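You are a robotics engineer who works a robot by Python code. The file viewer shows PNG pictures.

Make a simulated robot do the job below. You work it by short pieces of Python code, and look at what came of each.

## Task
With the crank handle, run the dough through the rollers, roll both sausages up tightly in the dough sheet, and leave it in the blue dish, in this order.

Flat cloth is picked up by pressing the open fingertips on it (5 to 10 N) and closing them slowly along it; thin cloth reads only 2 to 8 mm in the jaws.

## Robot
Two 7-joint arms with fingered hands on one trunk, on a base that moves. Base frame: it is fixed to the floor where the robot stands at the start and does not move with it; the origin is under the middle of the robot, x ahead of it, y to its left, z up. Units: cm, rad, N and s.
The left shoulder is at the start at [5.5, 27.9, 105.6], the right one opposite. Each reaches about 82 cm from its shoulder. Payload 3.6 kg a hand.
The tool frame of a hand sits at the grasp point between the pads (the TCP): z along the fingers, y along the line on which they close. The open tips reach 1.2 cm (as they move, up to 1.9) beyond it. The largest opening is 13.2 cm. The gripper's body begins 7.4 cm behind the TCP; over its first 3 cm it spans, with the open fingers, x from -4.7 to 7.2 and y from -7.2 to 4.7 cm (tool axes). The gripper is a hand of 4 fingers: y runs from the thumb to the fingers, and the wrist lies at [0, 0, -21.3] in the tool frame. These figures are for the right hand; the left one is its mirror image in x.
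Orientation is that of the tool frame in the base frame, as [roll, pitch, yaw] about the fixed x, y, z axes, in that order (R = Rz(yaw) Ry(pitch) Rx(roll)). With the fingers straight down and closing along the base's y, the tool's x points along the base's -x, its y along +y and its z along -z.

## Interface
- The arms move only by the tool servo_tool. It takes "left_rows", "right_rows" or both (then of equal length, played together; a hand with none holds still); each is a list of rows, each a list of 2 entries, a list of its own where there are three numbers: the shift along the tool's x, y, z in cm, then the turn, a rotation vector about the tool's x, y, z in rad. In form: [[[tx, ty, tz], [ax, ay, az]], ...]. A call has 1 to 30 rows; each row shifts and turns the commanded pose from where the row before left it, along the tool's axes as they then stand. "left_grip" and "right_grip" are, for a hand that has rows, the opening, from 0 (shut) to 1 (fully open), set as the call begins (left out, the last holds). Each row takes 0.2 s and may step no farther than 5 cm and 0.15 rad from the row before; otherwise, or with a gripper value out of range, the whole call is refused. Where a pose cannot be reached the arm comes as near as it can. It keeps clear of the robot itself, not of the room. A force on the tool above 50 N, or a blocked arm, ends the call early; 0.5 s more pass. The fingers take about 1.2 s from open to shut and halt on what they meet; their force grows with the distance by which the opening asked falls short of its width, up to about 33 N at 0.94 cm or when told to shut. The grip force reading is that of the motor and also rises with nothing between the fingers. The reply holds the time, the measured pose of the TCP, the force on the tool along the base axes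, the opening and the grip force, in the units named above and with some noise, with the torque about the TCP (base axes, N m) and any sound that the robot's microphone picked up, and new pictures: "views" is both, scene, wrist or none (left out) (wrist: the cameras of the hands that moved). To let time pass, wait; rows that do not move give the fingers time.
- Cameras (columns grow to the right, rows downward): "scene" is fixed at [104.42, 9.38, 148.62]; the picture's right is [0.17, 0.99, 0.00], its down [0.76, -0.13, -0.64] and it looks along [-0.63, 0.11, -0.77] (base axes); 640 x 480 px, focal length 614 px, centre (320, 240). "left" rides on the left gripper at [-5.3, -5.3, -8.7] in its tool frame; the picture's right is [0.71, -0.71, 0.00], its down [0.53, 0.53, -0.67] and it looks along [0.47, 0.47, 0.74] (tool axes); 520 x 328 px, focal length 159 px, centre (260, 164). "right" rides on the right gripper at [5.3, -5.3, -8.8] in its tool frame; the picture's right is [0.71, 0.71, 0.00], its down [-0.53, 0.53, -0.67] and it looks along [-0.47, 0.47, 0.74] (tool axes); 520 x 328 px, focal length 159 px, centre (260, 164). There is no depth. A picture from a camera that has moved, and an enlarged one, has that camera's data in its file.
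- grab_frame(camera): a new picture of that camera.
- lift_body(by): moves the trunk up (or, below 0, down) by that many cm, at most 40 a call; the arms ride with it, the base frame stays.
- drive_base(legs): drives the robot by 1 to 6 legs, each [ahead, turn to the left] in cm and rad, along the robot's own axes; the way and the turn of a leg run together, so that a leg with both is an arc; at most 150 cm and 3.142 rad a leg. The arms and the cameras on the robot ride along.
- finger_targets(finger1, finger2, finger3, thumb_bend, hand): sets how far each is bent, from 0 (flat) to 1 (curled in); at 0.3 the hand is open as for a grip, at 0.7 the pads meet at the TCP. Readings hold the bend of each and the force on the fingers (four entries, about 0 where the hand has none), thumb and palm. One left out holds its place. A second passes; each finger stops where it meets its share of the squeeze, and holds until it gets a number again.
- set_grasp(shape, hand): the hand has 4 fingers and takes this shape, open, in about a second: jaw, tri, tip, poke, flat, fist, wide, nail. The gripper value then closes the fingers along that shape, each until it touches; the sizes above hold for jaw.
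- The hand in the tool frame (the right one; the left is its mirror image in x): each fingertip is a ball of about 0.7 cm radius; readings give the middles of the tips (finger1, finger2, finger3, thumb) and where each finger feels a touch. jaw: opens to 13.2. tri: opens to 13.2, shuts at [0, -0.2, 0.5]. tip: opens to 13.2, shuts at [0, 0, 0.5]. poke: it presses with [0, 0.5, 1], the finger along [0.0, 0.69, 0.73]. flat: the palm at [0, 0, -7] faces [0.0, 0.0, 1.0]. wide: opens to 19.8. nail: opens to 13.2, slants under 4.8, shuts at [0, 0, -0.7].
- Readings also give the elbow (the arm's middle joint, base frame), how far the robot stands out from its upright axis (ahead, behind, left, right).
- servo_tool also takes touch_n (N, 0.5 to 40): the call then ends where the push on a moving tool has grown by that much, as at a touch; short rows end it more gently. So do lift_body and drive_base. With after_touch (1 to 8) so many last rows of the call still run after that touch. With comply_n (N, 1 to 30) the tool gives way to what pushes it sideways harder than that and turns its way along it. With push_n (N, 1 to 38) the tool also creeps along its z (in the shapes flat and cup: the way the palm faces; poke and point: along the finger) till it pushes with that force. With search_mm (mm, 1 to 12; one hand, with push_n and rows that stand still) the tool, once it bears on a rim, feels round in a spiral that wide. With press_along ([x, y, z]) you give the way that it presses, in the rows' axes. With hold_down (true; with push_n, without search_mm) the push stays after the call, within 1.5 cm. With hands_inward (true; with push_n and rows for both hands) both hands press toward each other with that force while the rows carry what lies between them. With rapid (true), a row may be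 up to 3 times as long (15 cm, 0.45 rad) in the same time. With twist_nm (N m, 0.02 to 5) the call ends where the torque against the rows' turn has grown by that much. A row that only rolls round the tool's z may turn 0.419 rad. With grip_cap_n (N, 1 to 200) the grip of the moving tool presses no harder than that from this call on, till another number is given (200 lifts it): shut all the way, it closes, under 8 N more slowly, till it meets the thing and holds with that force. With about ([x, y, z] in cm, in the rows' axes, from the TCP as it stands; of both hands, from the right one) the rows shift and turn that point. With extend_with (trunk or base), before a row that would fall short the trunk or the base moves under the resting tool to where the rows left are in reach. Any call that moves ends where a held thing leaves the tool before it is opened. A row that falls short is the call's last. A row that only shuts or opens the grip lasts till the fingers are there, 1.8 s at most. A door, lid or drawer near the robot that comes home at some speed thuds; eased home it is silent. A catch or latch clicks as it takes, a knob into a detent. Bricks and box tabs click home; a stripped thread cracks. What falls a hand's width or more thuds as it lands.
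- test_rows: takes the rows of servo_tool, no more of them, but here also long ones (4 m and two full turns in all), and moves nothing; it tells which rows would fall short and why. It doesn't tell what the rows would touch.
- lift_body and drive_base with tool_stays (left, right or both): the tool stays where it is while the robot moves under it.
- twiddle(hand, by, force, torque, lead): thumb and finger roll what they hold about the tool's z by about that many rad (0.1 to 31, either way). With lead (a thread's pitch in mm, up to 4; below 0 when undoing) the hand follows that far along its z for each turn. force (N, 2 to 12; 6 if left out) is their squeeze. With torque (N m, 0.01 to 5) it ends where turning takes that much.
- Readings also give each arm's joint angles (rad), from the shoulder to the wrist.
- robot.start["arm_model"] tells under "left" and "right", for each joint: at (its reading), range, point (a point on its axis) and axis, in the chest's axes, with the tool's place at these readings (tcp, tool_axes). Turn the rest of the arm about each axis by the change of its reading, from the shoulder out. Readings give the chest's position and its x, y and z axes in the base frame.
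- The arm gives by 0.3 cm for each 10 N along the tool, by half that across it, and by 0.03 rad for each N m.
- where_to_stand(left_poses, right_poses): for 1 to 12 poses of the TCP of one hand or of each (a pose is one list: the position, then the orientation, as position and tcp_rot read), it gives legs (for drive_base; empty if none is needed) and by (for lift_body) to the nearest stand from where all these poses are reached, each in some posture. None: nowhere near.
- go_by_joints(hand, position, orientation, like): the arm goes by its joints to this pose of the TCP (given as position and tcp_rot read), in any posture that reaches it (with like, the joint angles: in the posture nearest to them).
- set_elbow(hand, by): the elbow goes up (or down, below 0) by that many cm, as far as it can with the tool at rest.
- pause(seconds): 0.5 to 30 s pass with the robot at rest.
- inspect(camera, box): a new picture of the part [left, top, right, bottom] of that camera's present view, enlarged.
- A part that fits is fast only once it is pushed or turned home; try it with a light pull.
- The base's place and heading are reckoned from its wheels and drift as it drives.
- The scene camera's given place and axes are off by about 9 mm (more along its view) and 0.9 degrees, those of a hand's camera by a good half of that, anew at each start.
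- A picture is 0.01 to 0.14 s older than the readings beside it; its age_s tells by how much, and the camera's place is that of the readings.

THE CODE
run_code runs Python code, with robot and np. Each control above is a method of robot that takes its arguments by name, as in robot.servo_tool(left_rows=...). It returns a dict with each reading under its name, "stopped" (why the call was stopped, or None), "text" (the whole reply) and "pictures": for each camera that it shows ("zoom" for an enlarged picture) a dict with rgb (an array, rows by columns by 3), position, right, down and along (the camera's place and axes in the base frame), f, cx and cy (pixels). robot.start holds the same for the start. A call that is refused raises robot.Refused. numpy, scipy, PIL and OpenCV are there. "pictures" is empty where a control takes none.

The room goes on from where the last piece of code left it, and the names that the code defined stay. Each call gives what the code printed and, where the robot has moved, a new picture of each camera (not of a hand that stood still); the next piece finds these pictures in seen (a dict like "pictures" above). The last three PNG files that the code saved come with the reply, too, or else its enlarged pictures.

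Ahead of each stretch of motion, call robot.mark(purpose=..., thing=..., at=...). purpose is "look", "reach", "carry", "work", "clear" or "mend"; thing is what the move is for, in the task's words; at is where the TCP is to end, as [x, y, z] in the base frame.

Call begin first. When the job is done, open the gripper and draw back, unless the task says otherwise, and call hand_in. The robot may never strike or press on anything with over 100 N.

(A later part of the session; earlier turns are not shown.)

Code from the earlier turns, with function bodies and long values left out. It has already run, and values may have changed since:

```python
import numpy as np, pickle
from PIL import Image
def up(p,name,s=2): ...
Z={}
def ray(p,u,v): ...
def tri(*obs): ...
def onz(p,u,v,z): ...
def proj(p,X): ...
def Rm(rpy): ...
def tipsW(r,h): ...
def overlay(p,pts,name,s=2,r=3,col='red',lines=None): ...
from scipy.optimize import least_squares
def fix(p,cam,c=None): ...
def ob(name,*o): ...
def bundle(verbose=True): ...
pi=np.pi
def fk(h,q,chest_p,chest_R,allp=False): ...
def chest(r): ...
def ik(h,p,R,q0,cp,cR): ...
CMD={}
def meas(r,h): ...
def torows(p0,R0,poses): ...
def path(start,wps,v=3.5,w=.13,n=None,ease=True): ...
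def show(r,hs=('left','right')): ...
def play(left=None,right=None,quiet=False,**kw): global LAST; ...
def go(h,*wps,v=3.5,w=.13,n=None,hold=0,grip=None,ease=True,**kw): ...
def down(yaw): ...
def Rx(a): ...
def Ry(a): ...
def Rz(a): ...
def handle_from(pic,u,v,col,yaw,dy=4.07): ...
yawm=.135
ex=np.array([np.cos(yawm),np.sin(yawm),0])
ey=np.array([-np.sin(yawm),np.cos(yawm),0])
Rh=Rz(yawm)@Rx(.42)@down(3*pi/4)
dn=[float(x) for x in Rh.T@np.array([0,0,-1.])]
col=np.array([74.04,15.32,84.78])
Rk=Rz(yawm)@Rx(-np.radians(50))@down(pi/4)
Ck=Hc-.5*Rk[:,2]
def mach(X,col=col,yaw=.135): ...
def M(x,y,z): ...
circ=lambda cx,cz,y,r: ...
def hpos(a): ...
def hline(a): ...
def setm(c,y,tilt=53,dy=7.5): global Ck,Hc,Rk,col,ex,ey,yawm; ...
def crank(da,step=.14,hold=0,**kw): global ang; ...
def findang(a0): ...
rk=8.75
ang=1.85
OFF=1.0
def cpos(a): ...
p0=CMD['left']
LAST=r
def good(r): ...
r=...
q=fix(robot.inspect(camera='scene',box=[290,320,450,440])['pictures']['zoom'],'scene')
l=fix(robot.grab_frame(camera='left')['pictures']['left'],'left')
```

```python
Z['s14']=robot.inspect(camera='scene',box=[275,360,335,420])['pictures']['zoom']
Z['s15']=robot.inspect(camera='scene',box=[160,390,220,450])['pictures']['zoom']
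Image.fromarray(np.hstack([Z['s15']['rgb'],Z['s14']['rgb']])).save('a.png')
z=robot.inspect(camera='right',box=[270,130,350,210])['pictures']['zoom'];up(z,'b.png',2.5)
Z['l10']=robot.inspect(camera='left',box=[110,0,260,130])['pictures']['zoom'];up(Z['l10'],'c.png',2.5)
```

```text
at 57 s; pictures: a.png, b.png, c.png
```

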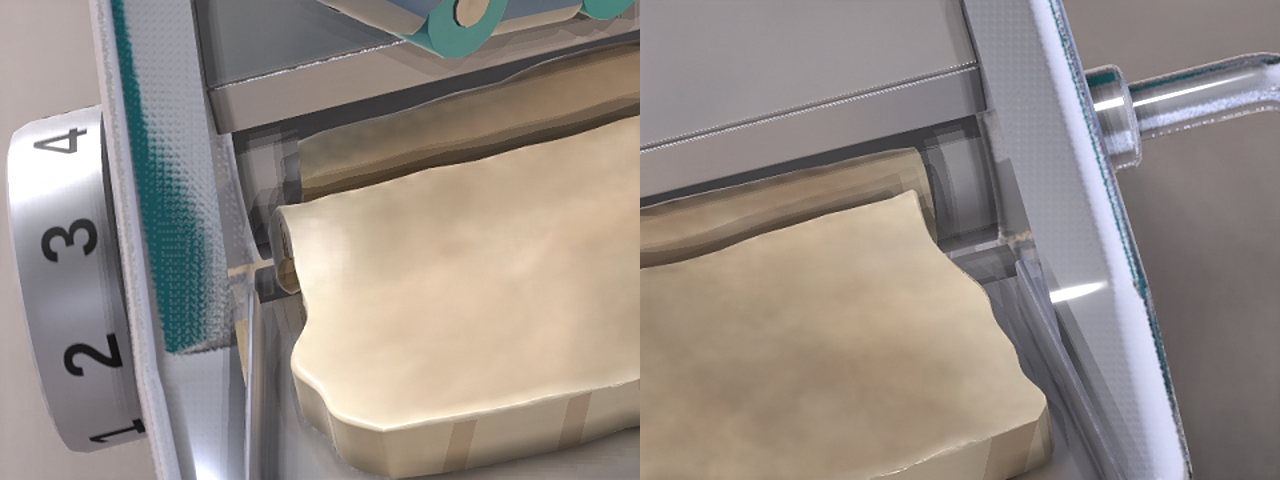

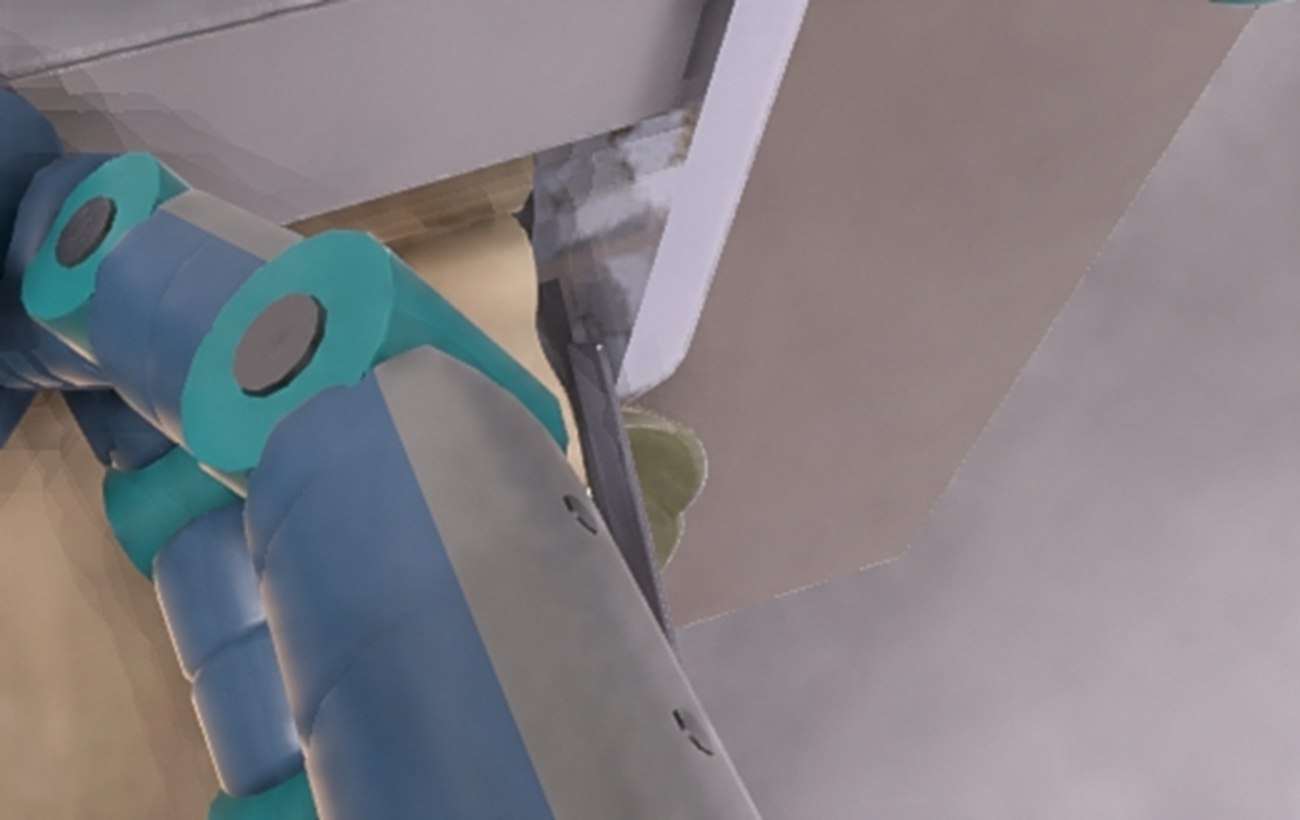

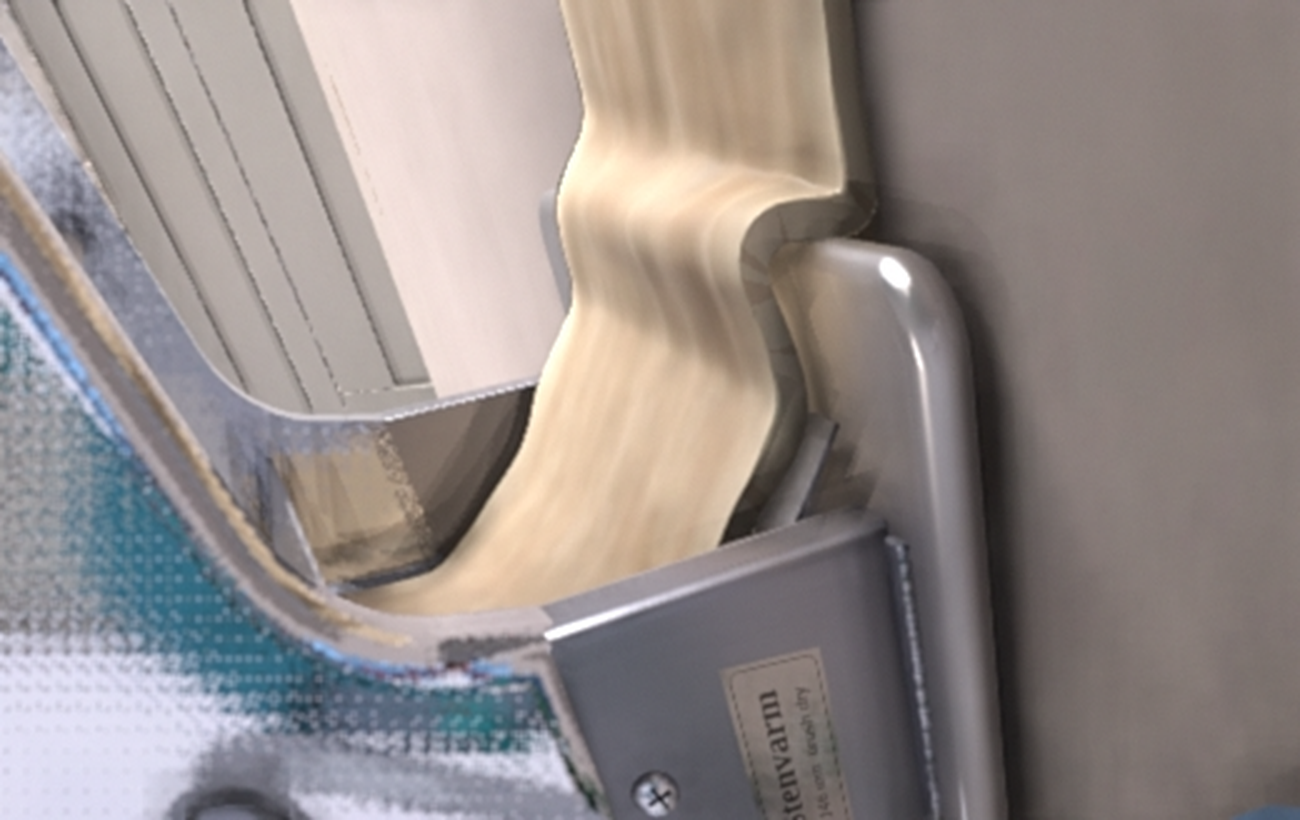

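```python
Z['s16']=robot.inspect(camera='scene',box=[135,295,345,480])['pictures']['zoom']
A=[Z[k]['rgb'][190:440,130:570].astype(float) for k in('s9','s11','s13','s16')]
row1=np.hstack([A[0],A[1]]);row2=np.hstack([A[2],A[3]])
d1=np.clip(128+3*(A[2]-A[1]),0,255);d2=np.clip(128+3*(A[3]-A[2]),0,255)
Image.fromarray(np.vstack([row1,row2,np.hstack([d1,d2])]).astype(np.uint8)).resize((1408,1200),Image.LANCZOS).save('a.png')
l=fix(Z['l10'],'left');l8=fix(Z['l8'],'left');l6=fix(Z['l6'],'left')
def ony(p,u,v,yy):
    o,d=ray(p,u,v);t=(yy-(o-col)@ey)/(d@ey);return mach(o+t*d,col,yawm)
print([ony(l,u/2.5,v/2.5,-3.4) for u,v in [(825,30),(842,190),(760,210),(742,260),(775,400),(722,540)]])
print([ony(l8,u/2.5,v/2.5,-3.4) for u,v in [(620,460),(613,557),(572,582),(560,660),(520,712)]])
print([ony(l6,u/2.5,v/2.5,-3.4) for u,v in [(1000,2),(965,50),(945,170),(890,275)]])
```

```text
[array([ -7.84,  -3.4 , -10.91]), array([ -6.16,  -3.4 , -10.82]), array([-5.97, -3.4 , -9.51]), array([-5.41, -3.4 , -9.1 ]), array([-3.66, -3.4 , -9.18]), array([-1.83, -3.4 , -7.83])]
[array([ -8.77,  -3.4 , -11.13]), array([ -5.86,  -3.4 , -11.06]), array([-5.53, -3.4 , -9.38]), array([-2.96, -3.4 , -8.93]), array([-1.65, -3.4 , -7.24])]
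[array([ -6.02,  -3.4 , -10.51]), array([-5.35, -3.4 , -9.59]), array([-3.63, -3.4 , -9.35]), array([-2.05, -3.4 , -7.9 ])]
at 57 s; pictures: a.png
```

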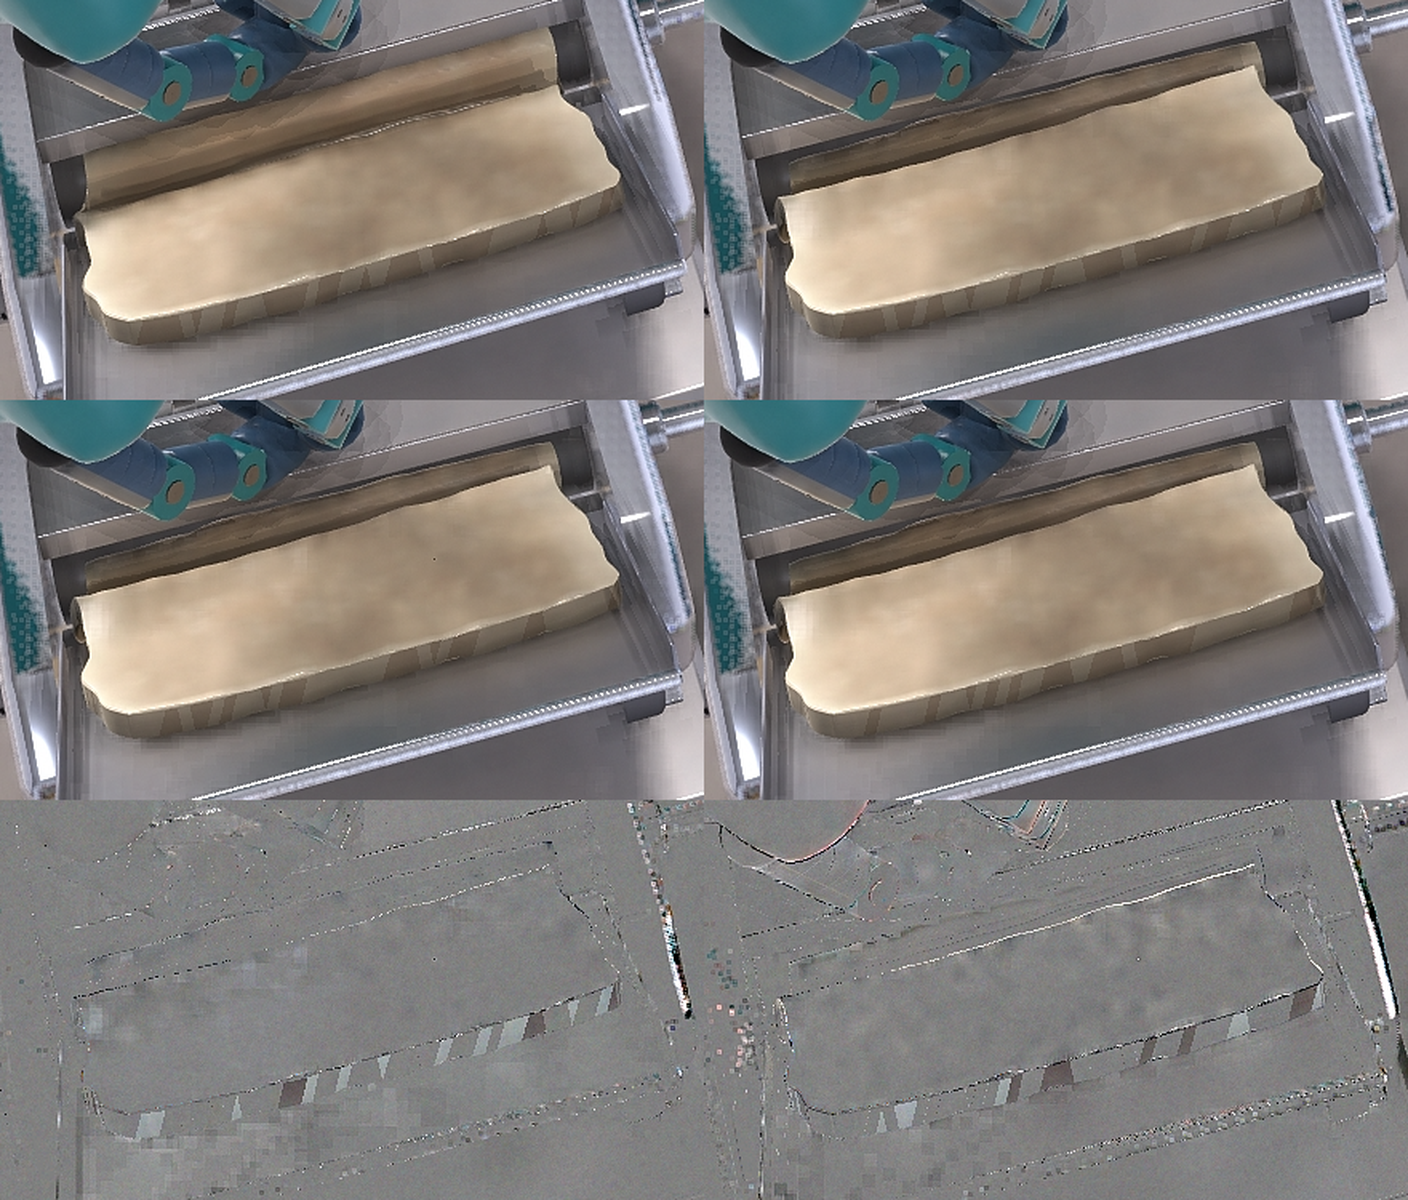

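```python
def fitang(q,u,v,a0,dy=4.07):
    s=least_squares(lambda x:proj(q,hpos(x[0])+(dy-7.5+x[1])*ey)-[u,v],[a0,0]);return s.x.round(3),s.fun.round(1)
q=fix(robot.inspect(camera='scene',box=[290,320,450,440])['pictures']['zoom'],'scene')
print(fitang(q,628/2,855/2,.6));print(fitang(q,1043/2,745/2,.6,10.8))
l=fix(robot.grab_frame(camera='left')['pictures']['left'],'left')
print(fitang(l,845/3,665/3,.6,10.8)); X,e=tri((q,1043/2,745/2),(l,845/3,665/3));print(mach(X,col,yawm),e)
print(onz(q,292/2,435/2,84.78))
```

```text
(array([0.531, 0.023]), array([ 0., -0.]))
(array([ 0.544, -0.036]), array([0., 0.]))
(array([ 0.539, -0.008]), array([0., 0.]))
[ 4.51 10.78 -7.52] [0.0, 0.0]
[74.22 15.35 84.78]
at 57 s; pictures: 106_zoom.png
```

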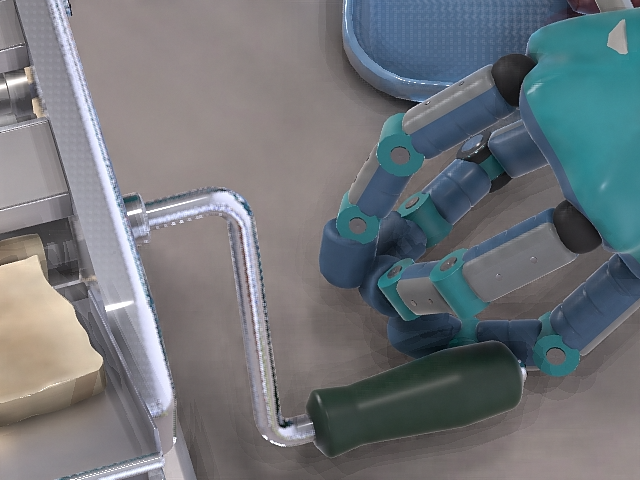

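```python
rk=8.77;zv=np.array([0,0,1.])
Rv=Rz(yawm)@Rx(-np.radians(8))@down(pi/4)
def Rt(t,p=0): return Rz(yawm)@Ry(np.radians(p))@Rx(-np.radians(t))@down(pi/4)
def circ(a,dy=7.8): return col+dy*ey+rk*(np.sin(a)*ex-np.cos(a)*zv)
def vpos(a,lat=2.15): return circ(a)-lat*ex-.5*Rv[:,2]
robot.mark(purpose='mend',thing='crank handle',at=list(vpos(.8)))
p0=CMD['left'][0]
r=go('left',(p0+[-.8,.2,2.8],Rt(42)),(vpos(.8)+[-.8,0,2.3],Rt(14)),(vpos(.8),Rv),v=2.2,grip=.355)
print(tipsW(r,'left').round(2))
def rep(r):
    print('t',r['time_s'],r['stopped'],'pos',r['left_position'],'F',r['left_contact_force'],'rho',np.linalg.norm(np.array(r['left_fingertips'])[:,:2],axis=1).round(2),'ff',r['left_finger forces'],'gf',r['left_grip_force'],'R',r['right_contact_force'],r['right_position'])
if np.abs(r['left_contact_force']).max()<5:
    robot.mark(purpose='work',thing='crank handle',at=list(vpos(-.45)))
    A=np.r_[.75,np.linspace(.65,-.4,9),-.45]
    r=play(left=[(vpos(a),Rv) for a in A],quiet=True);rep(r)
Z['s17']=robot.inspect(camera='scene',box=[135,295,345,480])['pictures']['zoom']
q=fix(robot.inspect(camera='scene',box=[290,320,450,440])['pictures']['zoom'],'scene')
```

```text
t 59.5 stopped: None
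  left [77.29, 23.49, 79.15] [3.042, 0.096, 0.898] F [-0.5, -0.5, -0.3] T [0.0, 0.01, 0.01] w 4.68 gf 0.1 ff [0.0, 0.0, 0.0, 0.0, 0.0, 0.0]
   | left joints allow a turn about the tool's z of: [2.967, -2.967]
[[75.42 21.03 78.83]
 [79.69 21.66 78.94]
 [79.3  25.74 78.38]
 [74.89 25.29 78.37]]
t 62.1 None pos [68.05, 22.48, 77.58] F [16.5, 1.0, 0.0] rho [3.04 3.26 3.24 3.06] ff [0.0, 4.6, 11.9, 0.0, 0.0, 0.1] gf 0.1 R [-3.2, -3.9, 36.6] [74.02, 5.18, 89.13]
at 62 s; pictures: scene, left, 110_zoom.png, 111_zoom.png
```

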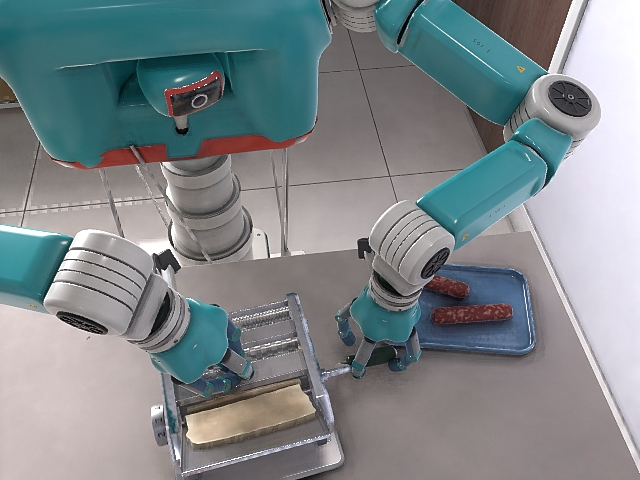

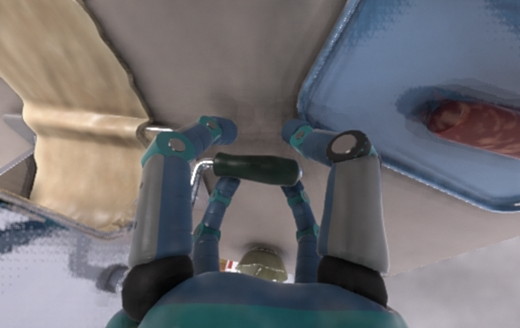

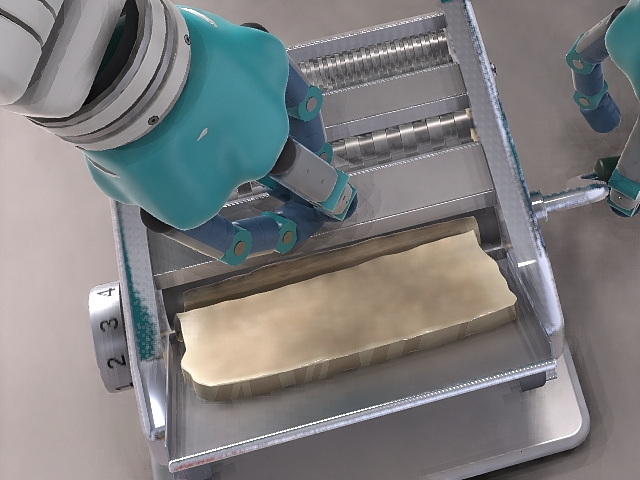

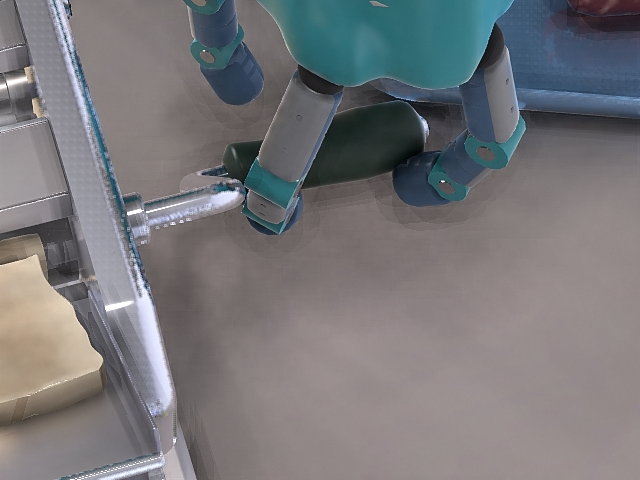

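```python
l=fix(Z['l10'],'left')
print([ony(l,u/2.5,v/2.5,-15.8) for u,v in [(585,115),(560,200),(570,310),(535,390),(515,470),(440,565),(350,597)]])
print('leg',[ony(l,u/2.5,v/2.5,-0.9) for u,v in [(550,635),(885,520),(657,795)]])
l=fix(Z['l6'],'left');print('leg',[ony(l,u/2.5,v/2.5,-0.9) for u,v in [(862,315),(850,605),(885,462),(1035,245),(1000,608)]])
z=robot.inspect(camera='left',box=[0,60,200,328])['pictures']['zoom'];up(z,'a.png',3)
print(fitang(q,424/1,128/1,-.5,10.8))
A=[Z[k]['rgb'][190:440,130:570].astype(float) for k in('s16','s17')]
Image.fromarray(np.hstack([A[1],np.clip(128+3*(A[1]-A[0]),0,255)]).astype(np.uint8)).resize((1408,400),Image.LANCZOS).save('b.png')
```

```text
[array([ -7.11, -15.8 , -10.75]), array([ -5.72, -15.8 ,  -9.75]), array([ -3.78, -15.8 ,  -9.27]), array([ -2.32, -15.8 ,  -7.98]), array([ -0.78, -15.8 ,  -6.95]), array([  0.96, -15.8 ,  -4.6 ]), array([  1.3 , -15.8 ,  -2.55])]
leg [array([-1.75, -0.9 , -4.54]), array([-2.38, -0.9 , -9.62]), array([ 0.84, -0.9 , -5.17])]
leg [array([-1.69, -0.9 , -4.19]), array([ 3.11, -0.9 , -4.42]), array([ 0.68, -0.9 , -5.15]), array([-2.39, -0.9 , -9.09]), array([ 4.28, -0.9 , -9.78])]
(array([-0.51 ,  0.045]), array([ 0., -0.]))
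at 62 s; pictures: a.png, b.png
```

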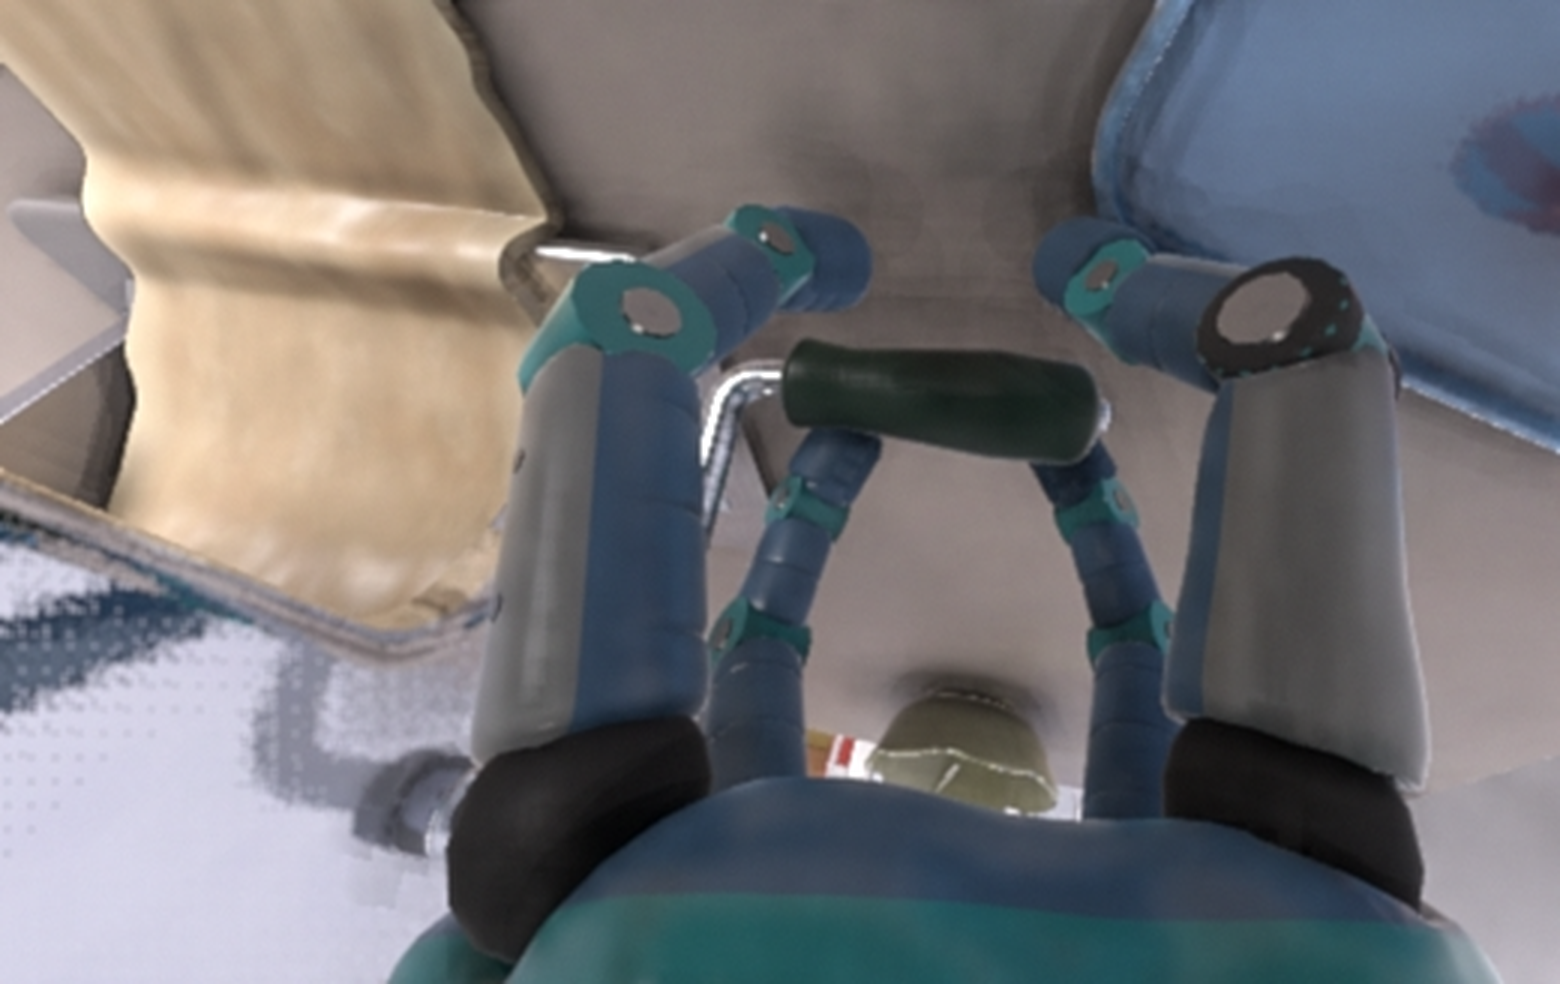

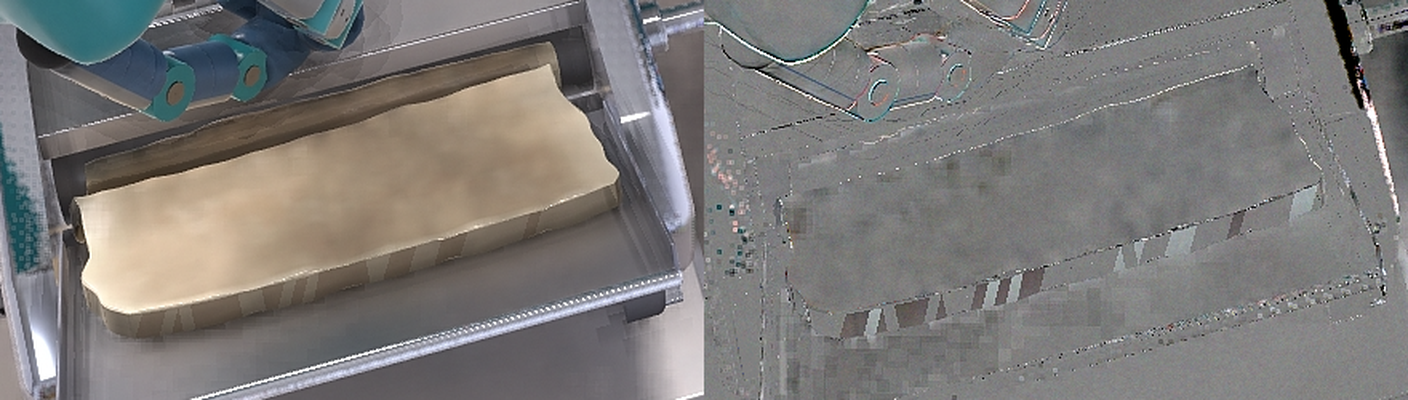

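```python
def vposN(a,lat=2.15): return circ(a)+lat*ex-.5*Rv[:,2]
robot.mark(purpose='mend',thing='crank handle (to loosen the pleated dough)',at=list(vposN(.5)))
p0=CMD['left'][0]
ps=[(p0*.6+.4*vposN(-.72),Rv)]+[(vposN(a),Rv) for a in np.r_[np.linspace(-.72,.45,10),.5]]
r=play(left=ps,quiet=True);rep(r)
Z['s18']=robot.inspect(camera='scene',box=[135,295,345,480])['pictures']['zoom']
Z['s19']=robot.inspect(camera='scene',box=[275,360,335,420])['pictures']['zoom']
Z['s20']=robot.inspect(camera='scene',box=[160,390,220,450])['pictures']['zoom']
Image.fromarray(np.hstack([Z['s20']['rgb'],Z['s19']['rgb']])).save('a.png');up(Z['s18'],'b.png',1.5)
```

```text
t 65.0 None pos [79.59, 23.88, 77.63] F [-1.6, -0.1, 0.5] rho [3.07 3.   3.01 3.06] ff [0.9, 0.1, 0.1, 0.0, 1.0, 0.0] gf 0.1 R [-1.7, -4.2, 36.7] [74.01, 5.18, 89.13]
at 65 s; pictures: scene, left, a.png, b.png
```

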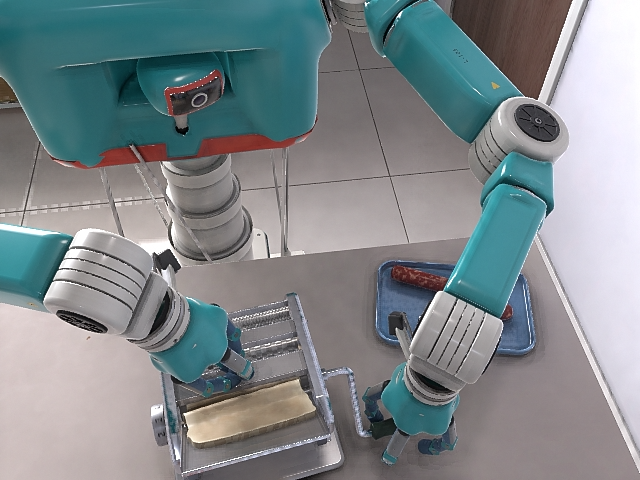

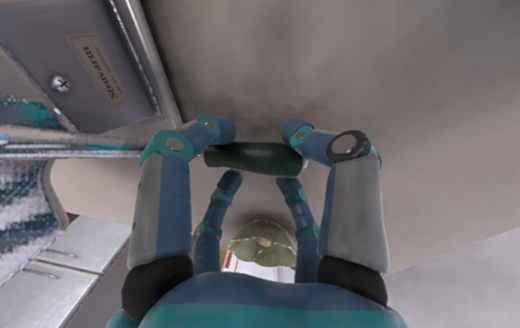

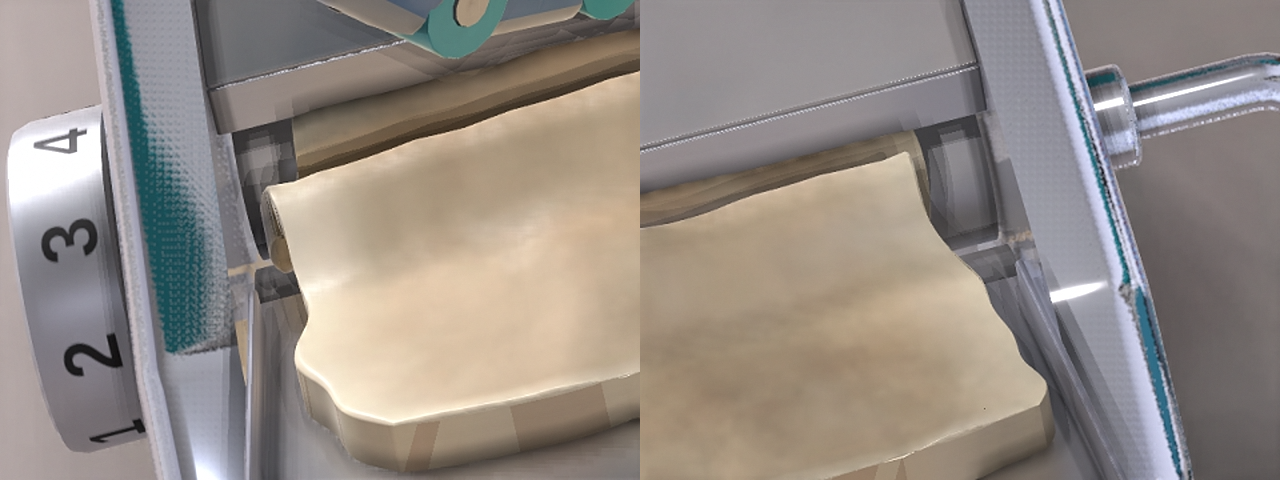

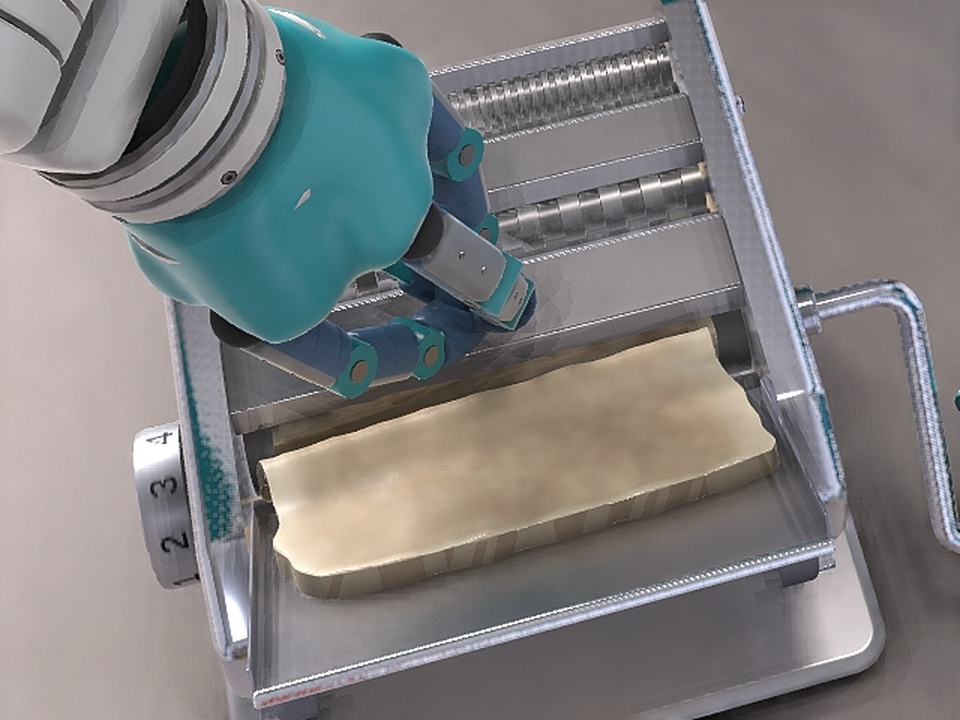

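```python
Rr=Rz(yawm)@down(3*pi/4)
nrm=-.64*ex+.77*zv;slope=.77*ex+.64*zv
tipc=M(4.2,-9.2,3.95)+.75*nrm
tcp=tipc-3.25*ex+.5*zv
print(tcp)
pm=np.array(LAST['right_position']);CMD['right']=(pm-[0,0,1.3],Rh)
robot.mark(purpose='mend',thing='dough (to pull the pleat straight)',at=list(tcp))
r=go('right',(pm+[0,0,1.6],Rh),n=3,quiet=True);print(r['right_position'],CMD['right'][0])
CMD['right']=meas(r,'right')
r=go('right',(tcp+1.6*nrm+[0,0,.6],Rr),w=.07,hold=1,grip=.59)
print([mach(X,col,yawm) for X in tipsW(r,'right')])
z=robot.inspect(camera='right',box=[130,100,390,264])['pictures']['zoom'];up(z,'a.png',2)
```

```text
[75.78797237  6.25242529 89.8075    ]
[74.07, 5.26, 89.8] [74.01  5.18 90.73]
t 68.7 stopped: None
  right [74.77, 6.11, 91.52] [-3.141, -0.004, 2.485] F [0.9, 0.4, 0.2] T [0.02, 0.0, 0.02] w 7.76 gf 0.1 ff [0.1, 0.0, 0.0, 0.1, 0.0, 0.0]
   | right joints allow a turn about the tool's z of: [2.793, -2.967]
[array([-3.81, -5.97,  6.26]), array([ 2.61, -5.95,  6.31]), array([  2.63, -12.38,   6.28]), array([ -3.81, -12.41,   6.25])]
at 69 s; pictures: scene, right, a.png
```

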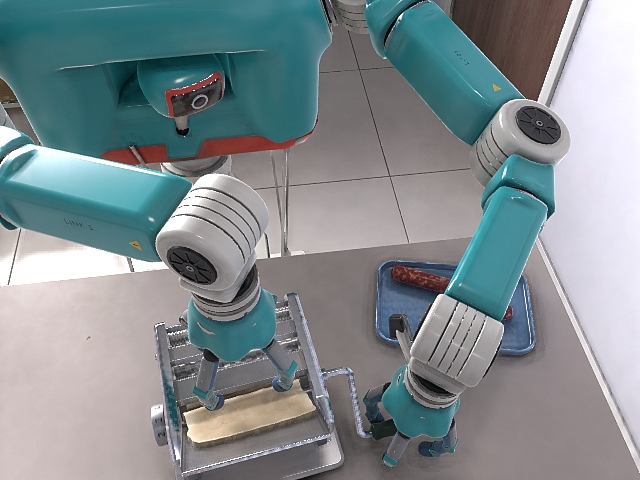

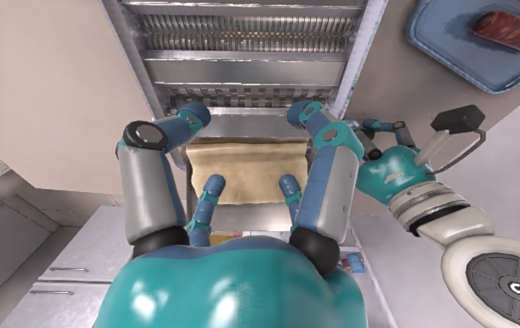

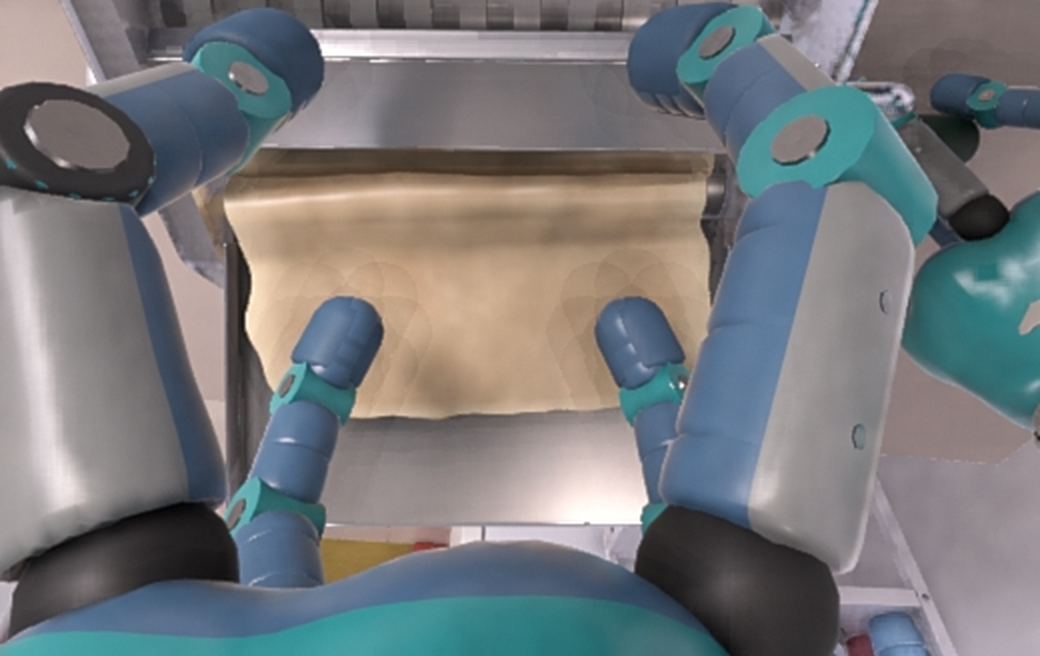

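```python
CMD['right']=meas(LAST,'right')
pa=[float(x) for x in Rr.T@(-nrm)]
r=go('right',(tcp+.25*nrm,Rr),n=3,quiet=True)
r=play(right=[CMD['right']]*2,push_n=5,press_along=pa)
print([mach(X,col,yawm) for X in tipsW(r,'right')])
p0=CMD['right'][0]
r=go('right',(p0+2.8*slope,Rr),n=8,push_n=5,press_along=pa)
print([mach(X,col,yawm) for X in tipsW(r,'right')]);rep(r)
z=robot.inspect(camera='right',box=[130,100,390,264])['pictures']['zoom'];up(z,'a.png',2)
Z['s21']=robot.inspect(camera='scene',box=[135,295,345,480])['pictures']['zoom'];up(Z['s21'],'b.png',2)
```

```text
t 70.8 stopped: None
  right [75.8, 6.25, 89.88] [-3.136, 0.006, 2.475] F [-0.7, -0.6, -0.2] T [-0.05, 0.01, -0.02] w 7.76 gf 0.1 ff [0.0, 0.0, 0.1, 0.0, 0.0, 0.0]
   | right joints allow a turn about the tool's z of: [2.967, -2.967]
[array([-2.74, -5.92,  4.57]), array([ 3.68, -5.97,  4.64]), array([  3.64, -12.4 ,   4.69]), array([ -2.8 , -12.37,   4.64])]
t 71.6 stopped: None
  right [76.42, 6.41, 90.07] [-3.135, 0.006, 2.475] F [-0.9, -0.4, 0.2] T [0.0, -0.02, -0.05] w 7.73 gf 0.0 ff [0.0, 0.0, 0.0, 0.0, 0.0, 0.1]
   | right hand out of reach, approached as far as the arm can: row 3 (row 3: the arm would meet the robot's body; short by 0.3 cm and 0.0 rad)
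   | right joints allow a turn about the tool's z of: [2.967, -2.967]
[array([-2.1 , -5.84,  4.76]), array([ 4.32, -5.89,  4.83]), array([  4.27, -12.32,   4.88]), array([ -2.17, -12.29,   4.83])]
t 71.6 None pos [79.72, 23.77, 77.43] F [-1.0, 0.0, 0.0] rho [2.93 3.   3.01 2.96] ff [0.5, 0.0, 0.0, 0.1, 0.3, 0.0] gf 0.0 R [-0.9, -0.4, 0.2] [76.42, 6.41, 90.07]
at 72 s; pictures: scene, right, a.png, b.png
```

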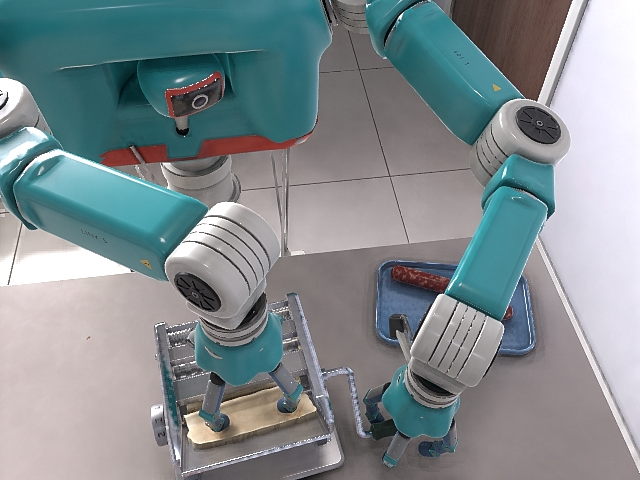

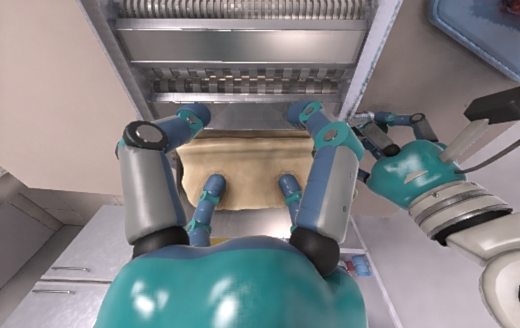

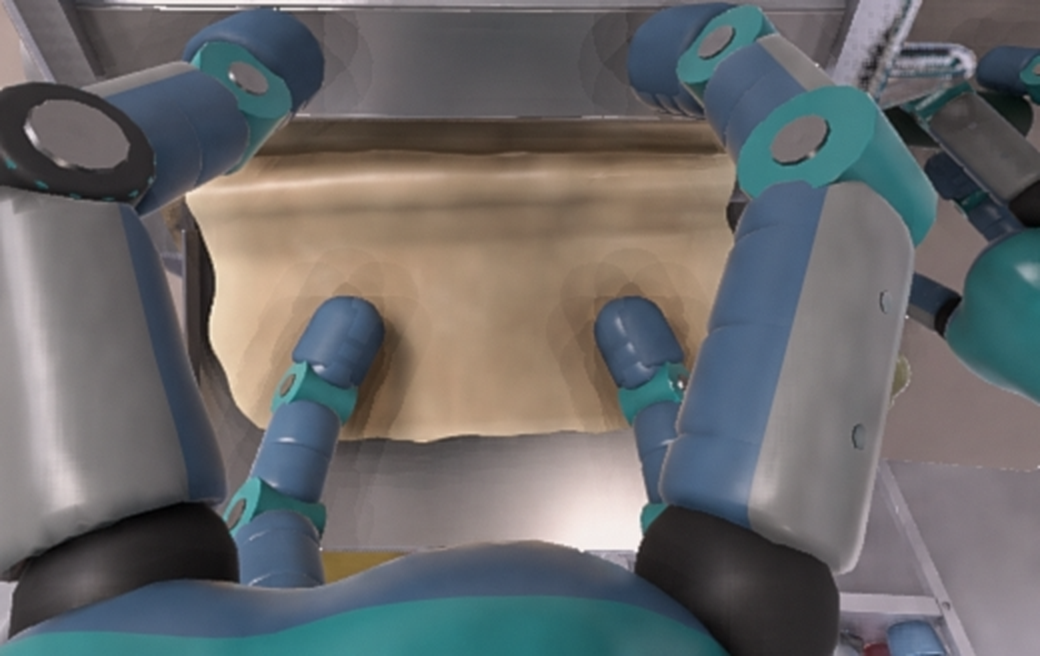

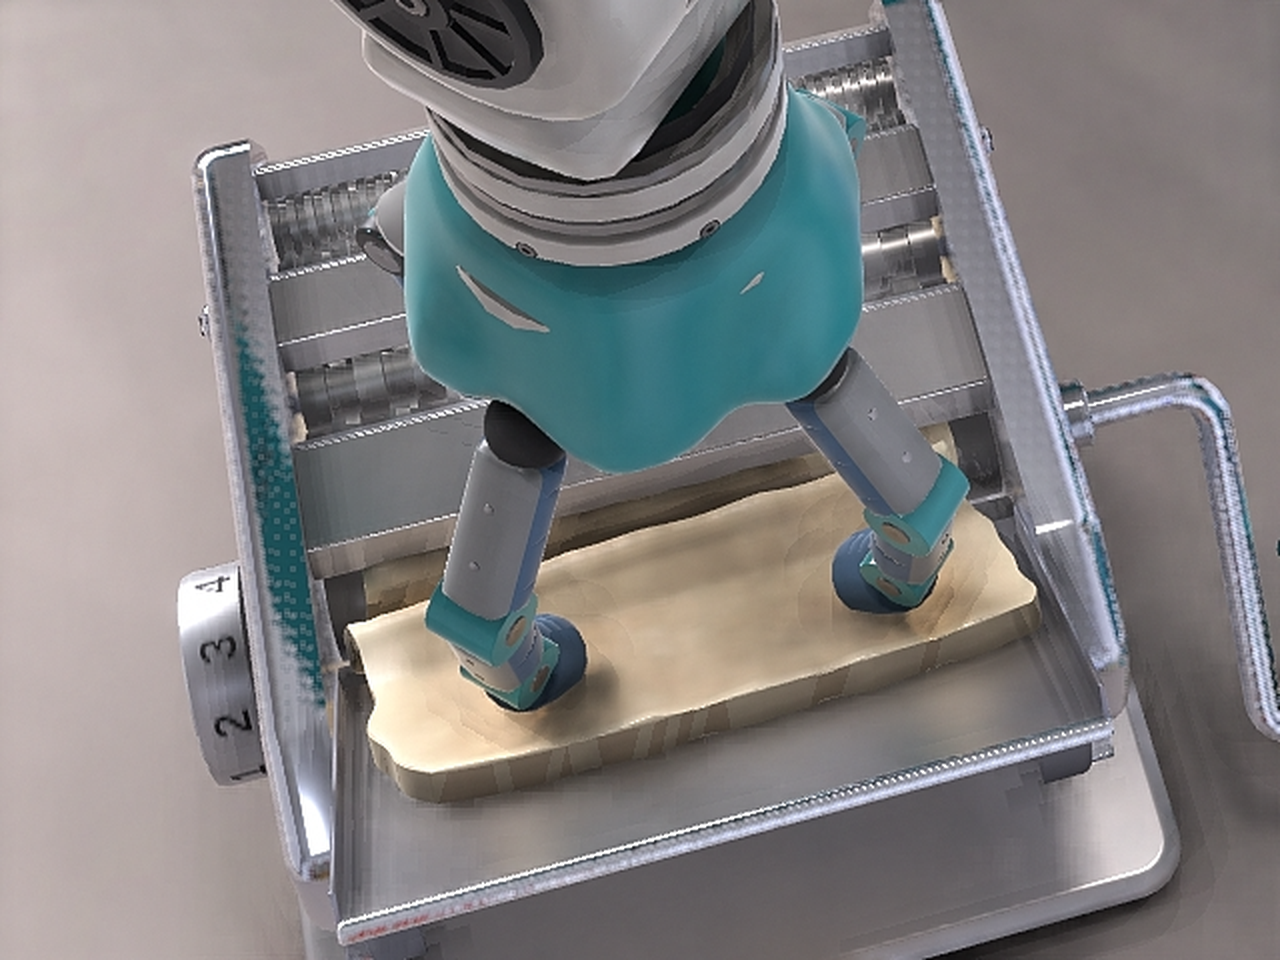

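```python
print(LAST['right_joint angles'],LAST['right_elbow'],LAST['chest position'])
cur=meas(LAST,'right');CMD['right']=cur
tipm=tipsW(LAST,'right')[1:3].mean(0);tl_=np.array(LAST['right_fingertips'])[1:3].mean(0)
for p in (0,8,12,16):
    Rp=Rz(yawm)@Ry(-np.radians(p))@down(3*pi/4)
    A=tipm-.5*nrm-Rp@tl_;B=A+3*slope
    t=robot.test_rows(right_rows=torows(*cur,[(A,Rp),(B,Rp)]))['text']
    near=A+Rp@np.array(LAST['right_fingertips'])[0]
    print(p,Rp[:,2].round(2),'near tip',mach(near,col,yawm),t.split('\n')[0][:400])
```

```text
[1.815, 0.023, -1.175, 0.572, 1.546, -1.665, 0.009] [56.45, -14.23, 109.19] [23.99, 0.09, 104.54]
0 [ 0.  0. -1.] near tip [-1.79 -5.85  4.4 ] right hand would fall short: row 2 (row 2: the arm would meet the robot's body; short by 3.0 cm and 0.0 rad; no clear posture reaches the last pose from here; it does with the base 10.0 cm ahead and 0.0 to the left; it does with the tool turned by [0.419, -0.332, 0.0] rad about the base axes; with extend_with the robot looks for a place from which the rows are in reach)
8 [ 0.14  0.02 -0.99] near tip [-1.72 -5.85  3.51] every row is in reach
12 [ 0.21  0.02 -0.98] near tip [-1.63 -5.85  3.07] every row is in reach
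16 [ 0.27  0.03 -0.96] near tip [-1.52 -5.85  2.64] every row is in reach
at 72 s; pictures: scene
```

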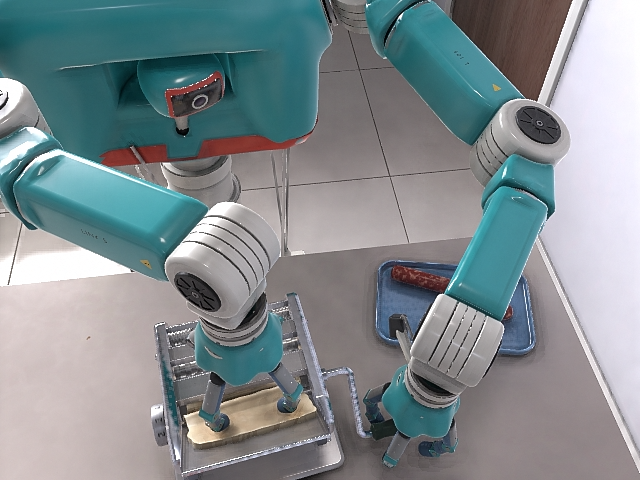

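```python
def Rp_(p): return Rz(yawm)@Ry(-np.radians(p))@down(3*pi/4)
R6=Rp_(6)
r=go('right',(tipm-R6@tl_,R6),n=3,quiet=True)
CMD['right']=meas(r,'right')
r=go('right',(CMD['right'][0]-1.0*nrm,R6),n=6,ease=False,touch_n=4)
print([mach(X,col,yawm) for X in tipsW(r,'right')],r['right_finger forces'])
```

```text
t 73.6 stopped: stopped in row 3 (right hand): the force on the tool changed by as much as was asked; the commanded pose now lies on the row's line, as far along as the tool got
  right [76.53, 6.28, 89.63] [3.061, 0.07, 2.471] F [-2.6, -0.7, 2.4] T [-0.01, -0.03, -0.03] w 7.74 gf 0.0 ff [0.0, 0.0, 0.1, 0.1, 0.0, 0.0]
   | right joints allow a turn about the tool's z of: [2.793, -3.142]
   | stopped in row 3 (right hand): the force on the tool changed by as much as was asked; the commanded pose now lies on the row's line, as far along as the tool got
[array([-1.94, -5.97,  4.03]), array([ 4.43, -6.06,  4.65]), array([  4.39, -12.46,   4.72]), array([ -2.01, -12.42,   3.99])] [0.0, 0.0, 0.1, 0.1, 0.0, 0.0]
at 74 s; pictures: scene, right
```

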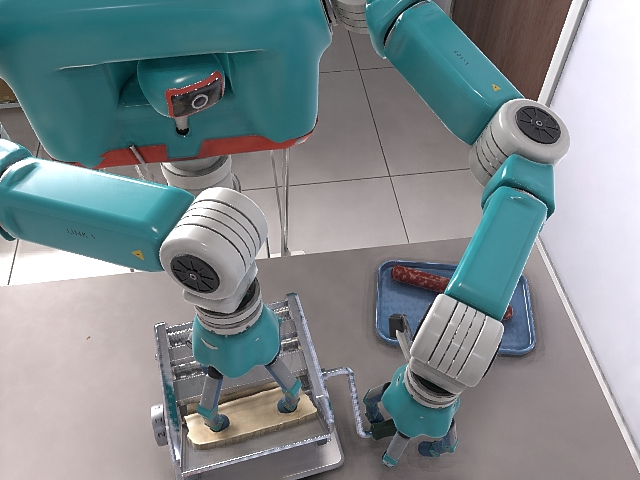

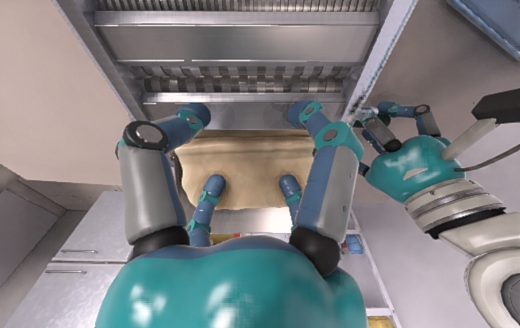

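```python
tipm=tipsW(LAST,'right')[1:3].mean(0)
R12=Rp_(12);pa=[float(x) for x in Rp_(9).T@(-nrm)]
r=go('right',(tipm+2.6*slope-R12@tl_,R12),n=9,push_n=4.5,press_along=pa)
print([mach(X,col,yawm) for X in tipsW(r,'right')])
z=robot.inspect(camera='right',box=[130,100,390,264])['pictures']['zoom'];up(z,'a.png',2)
Z['s21']=robot.inspect(camera='scene',box=[135,295,345,480])['pictures']['zoom'];up(Z['s21'],'b.png',2)
```

```text
t 75.9 stopped: None
  right [78.3, 6.62, 90.97] [2.997, 0.15, 2.465] F [-4.0, -0.8, 2.7] T [0.04, -0.01, -0.01] w 7.8 gf 0.2 ff [0.1, 0.0, 0.0, 0.0, 0.0, 0.1]
   | right joints allow a turn about the tool's z of: [2.793, -3.142]
[array([-0.04, -5.86,  5.02]), array([ 6.25, -5.9 ,  6.37]), array([  6.32, -12.34,   6.42]), array([ -0.1 , -12.31,   5.05])]
at 76 s; pictures: scene, right, a.png, b.png
```

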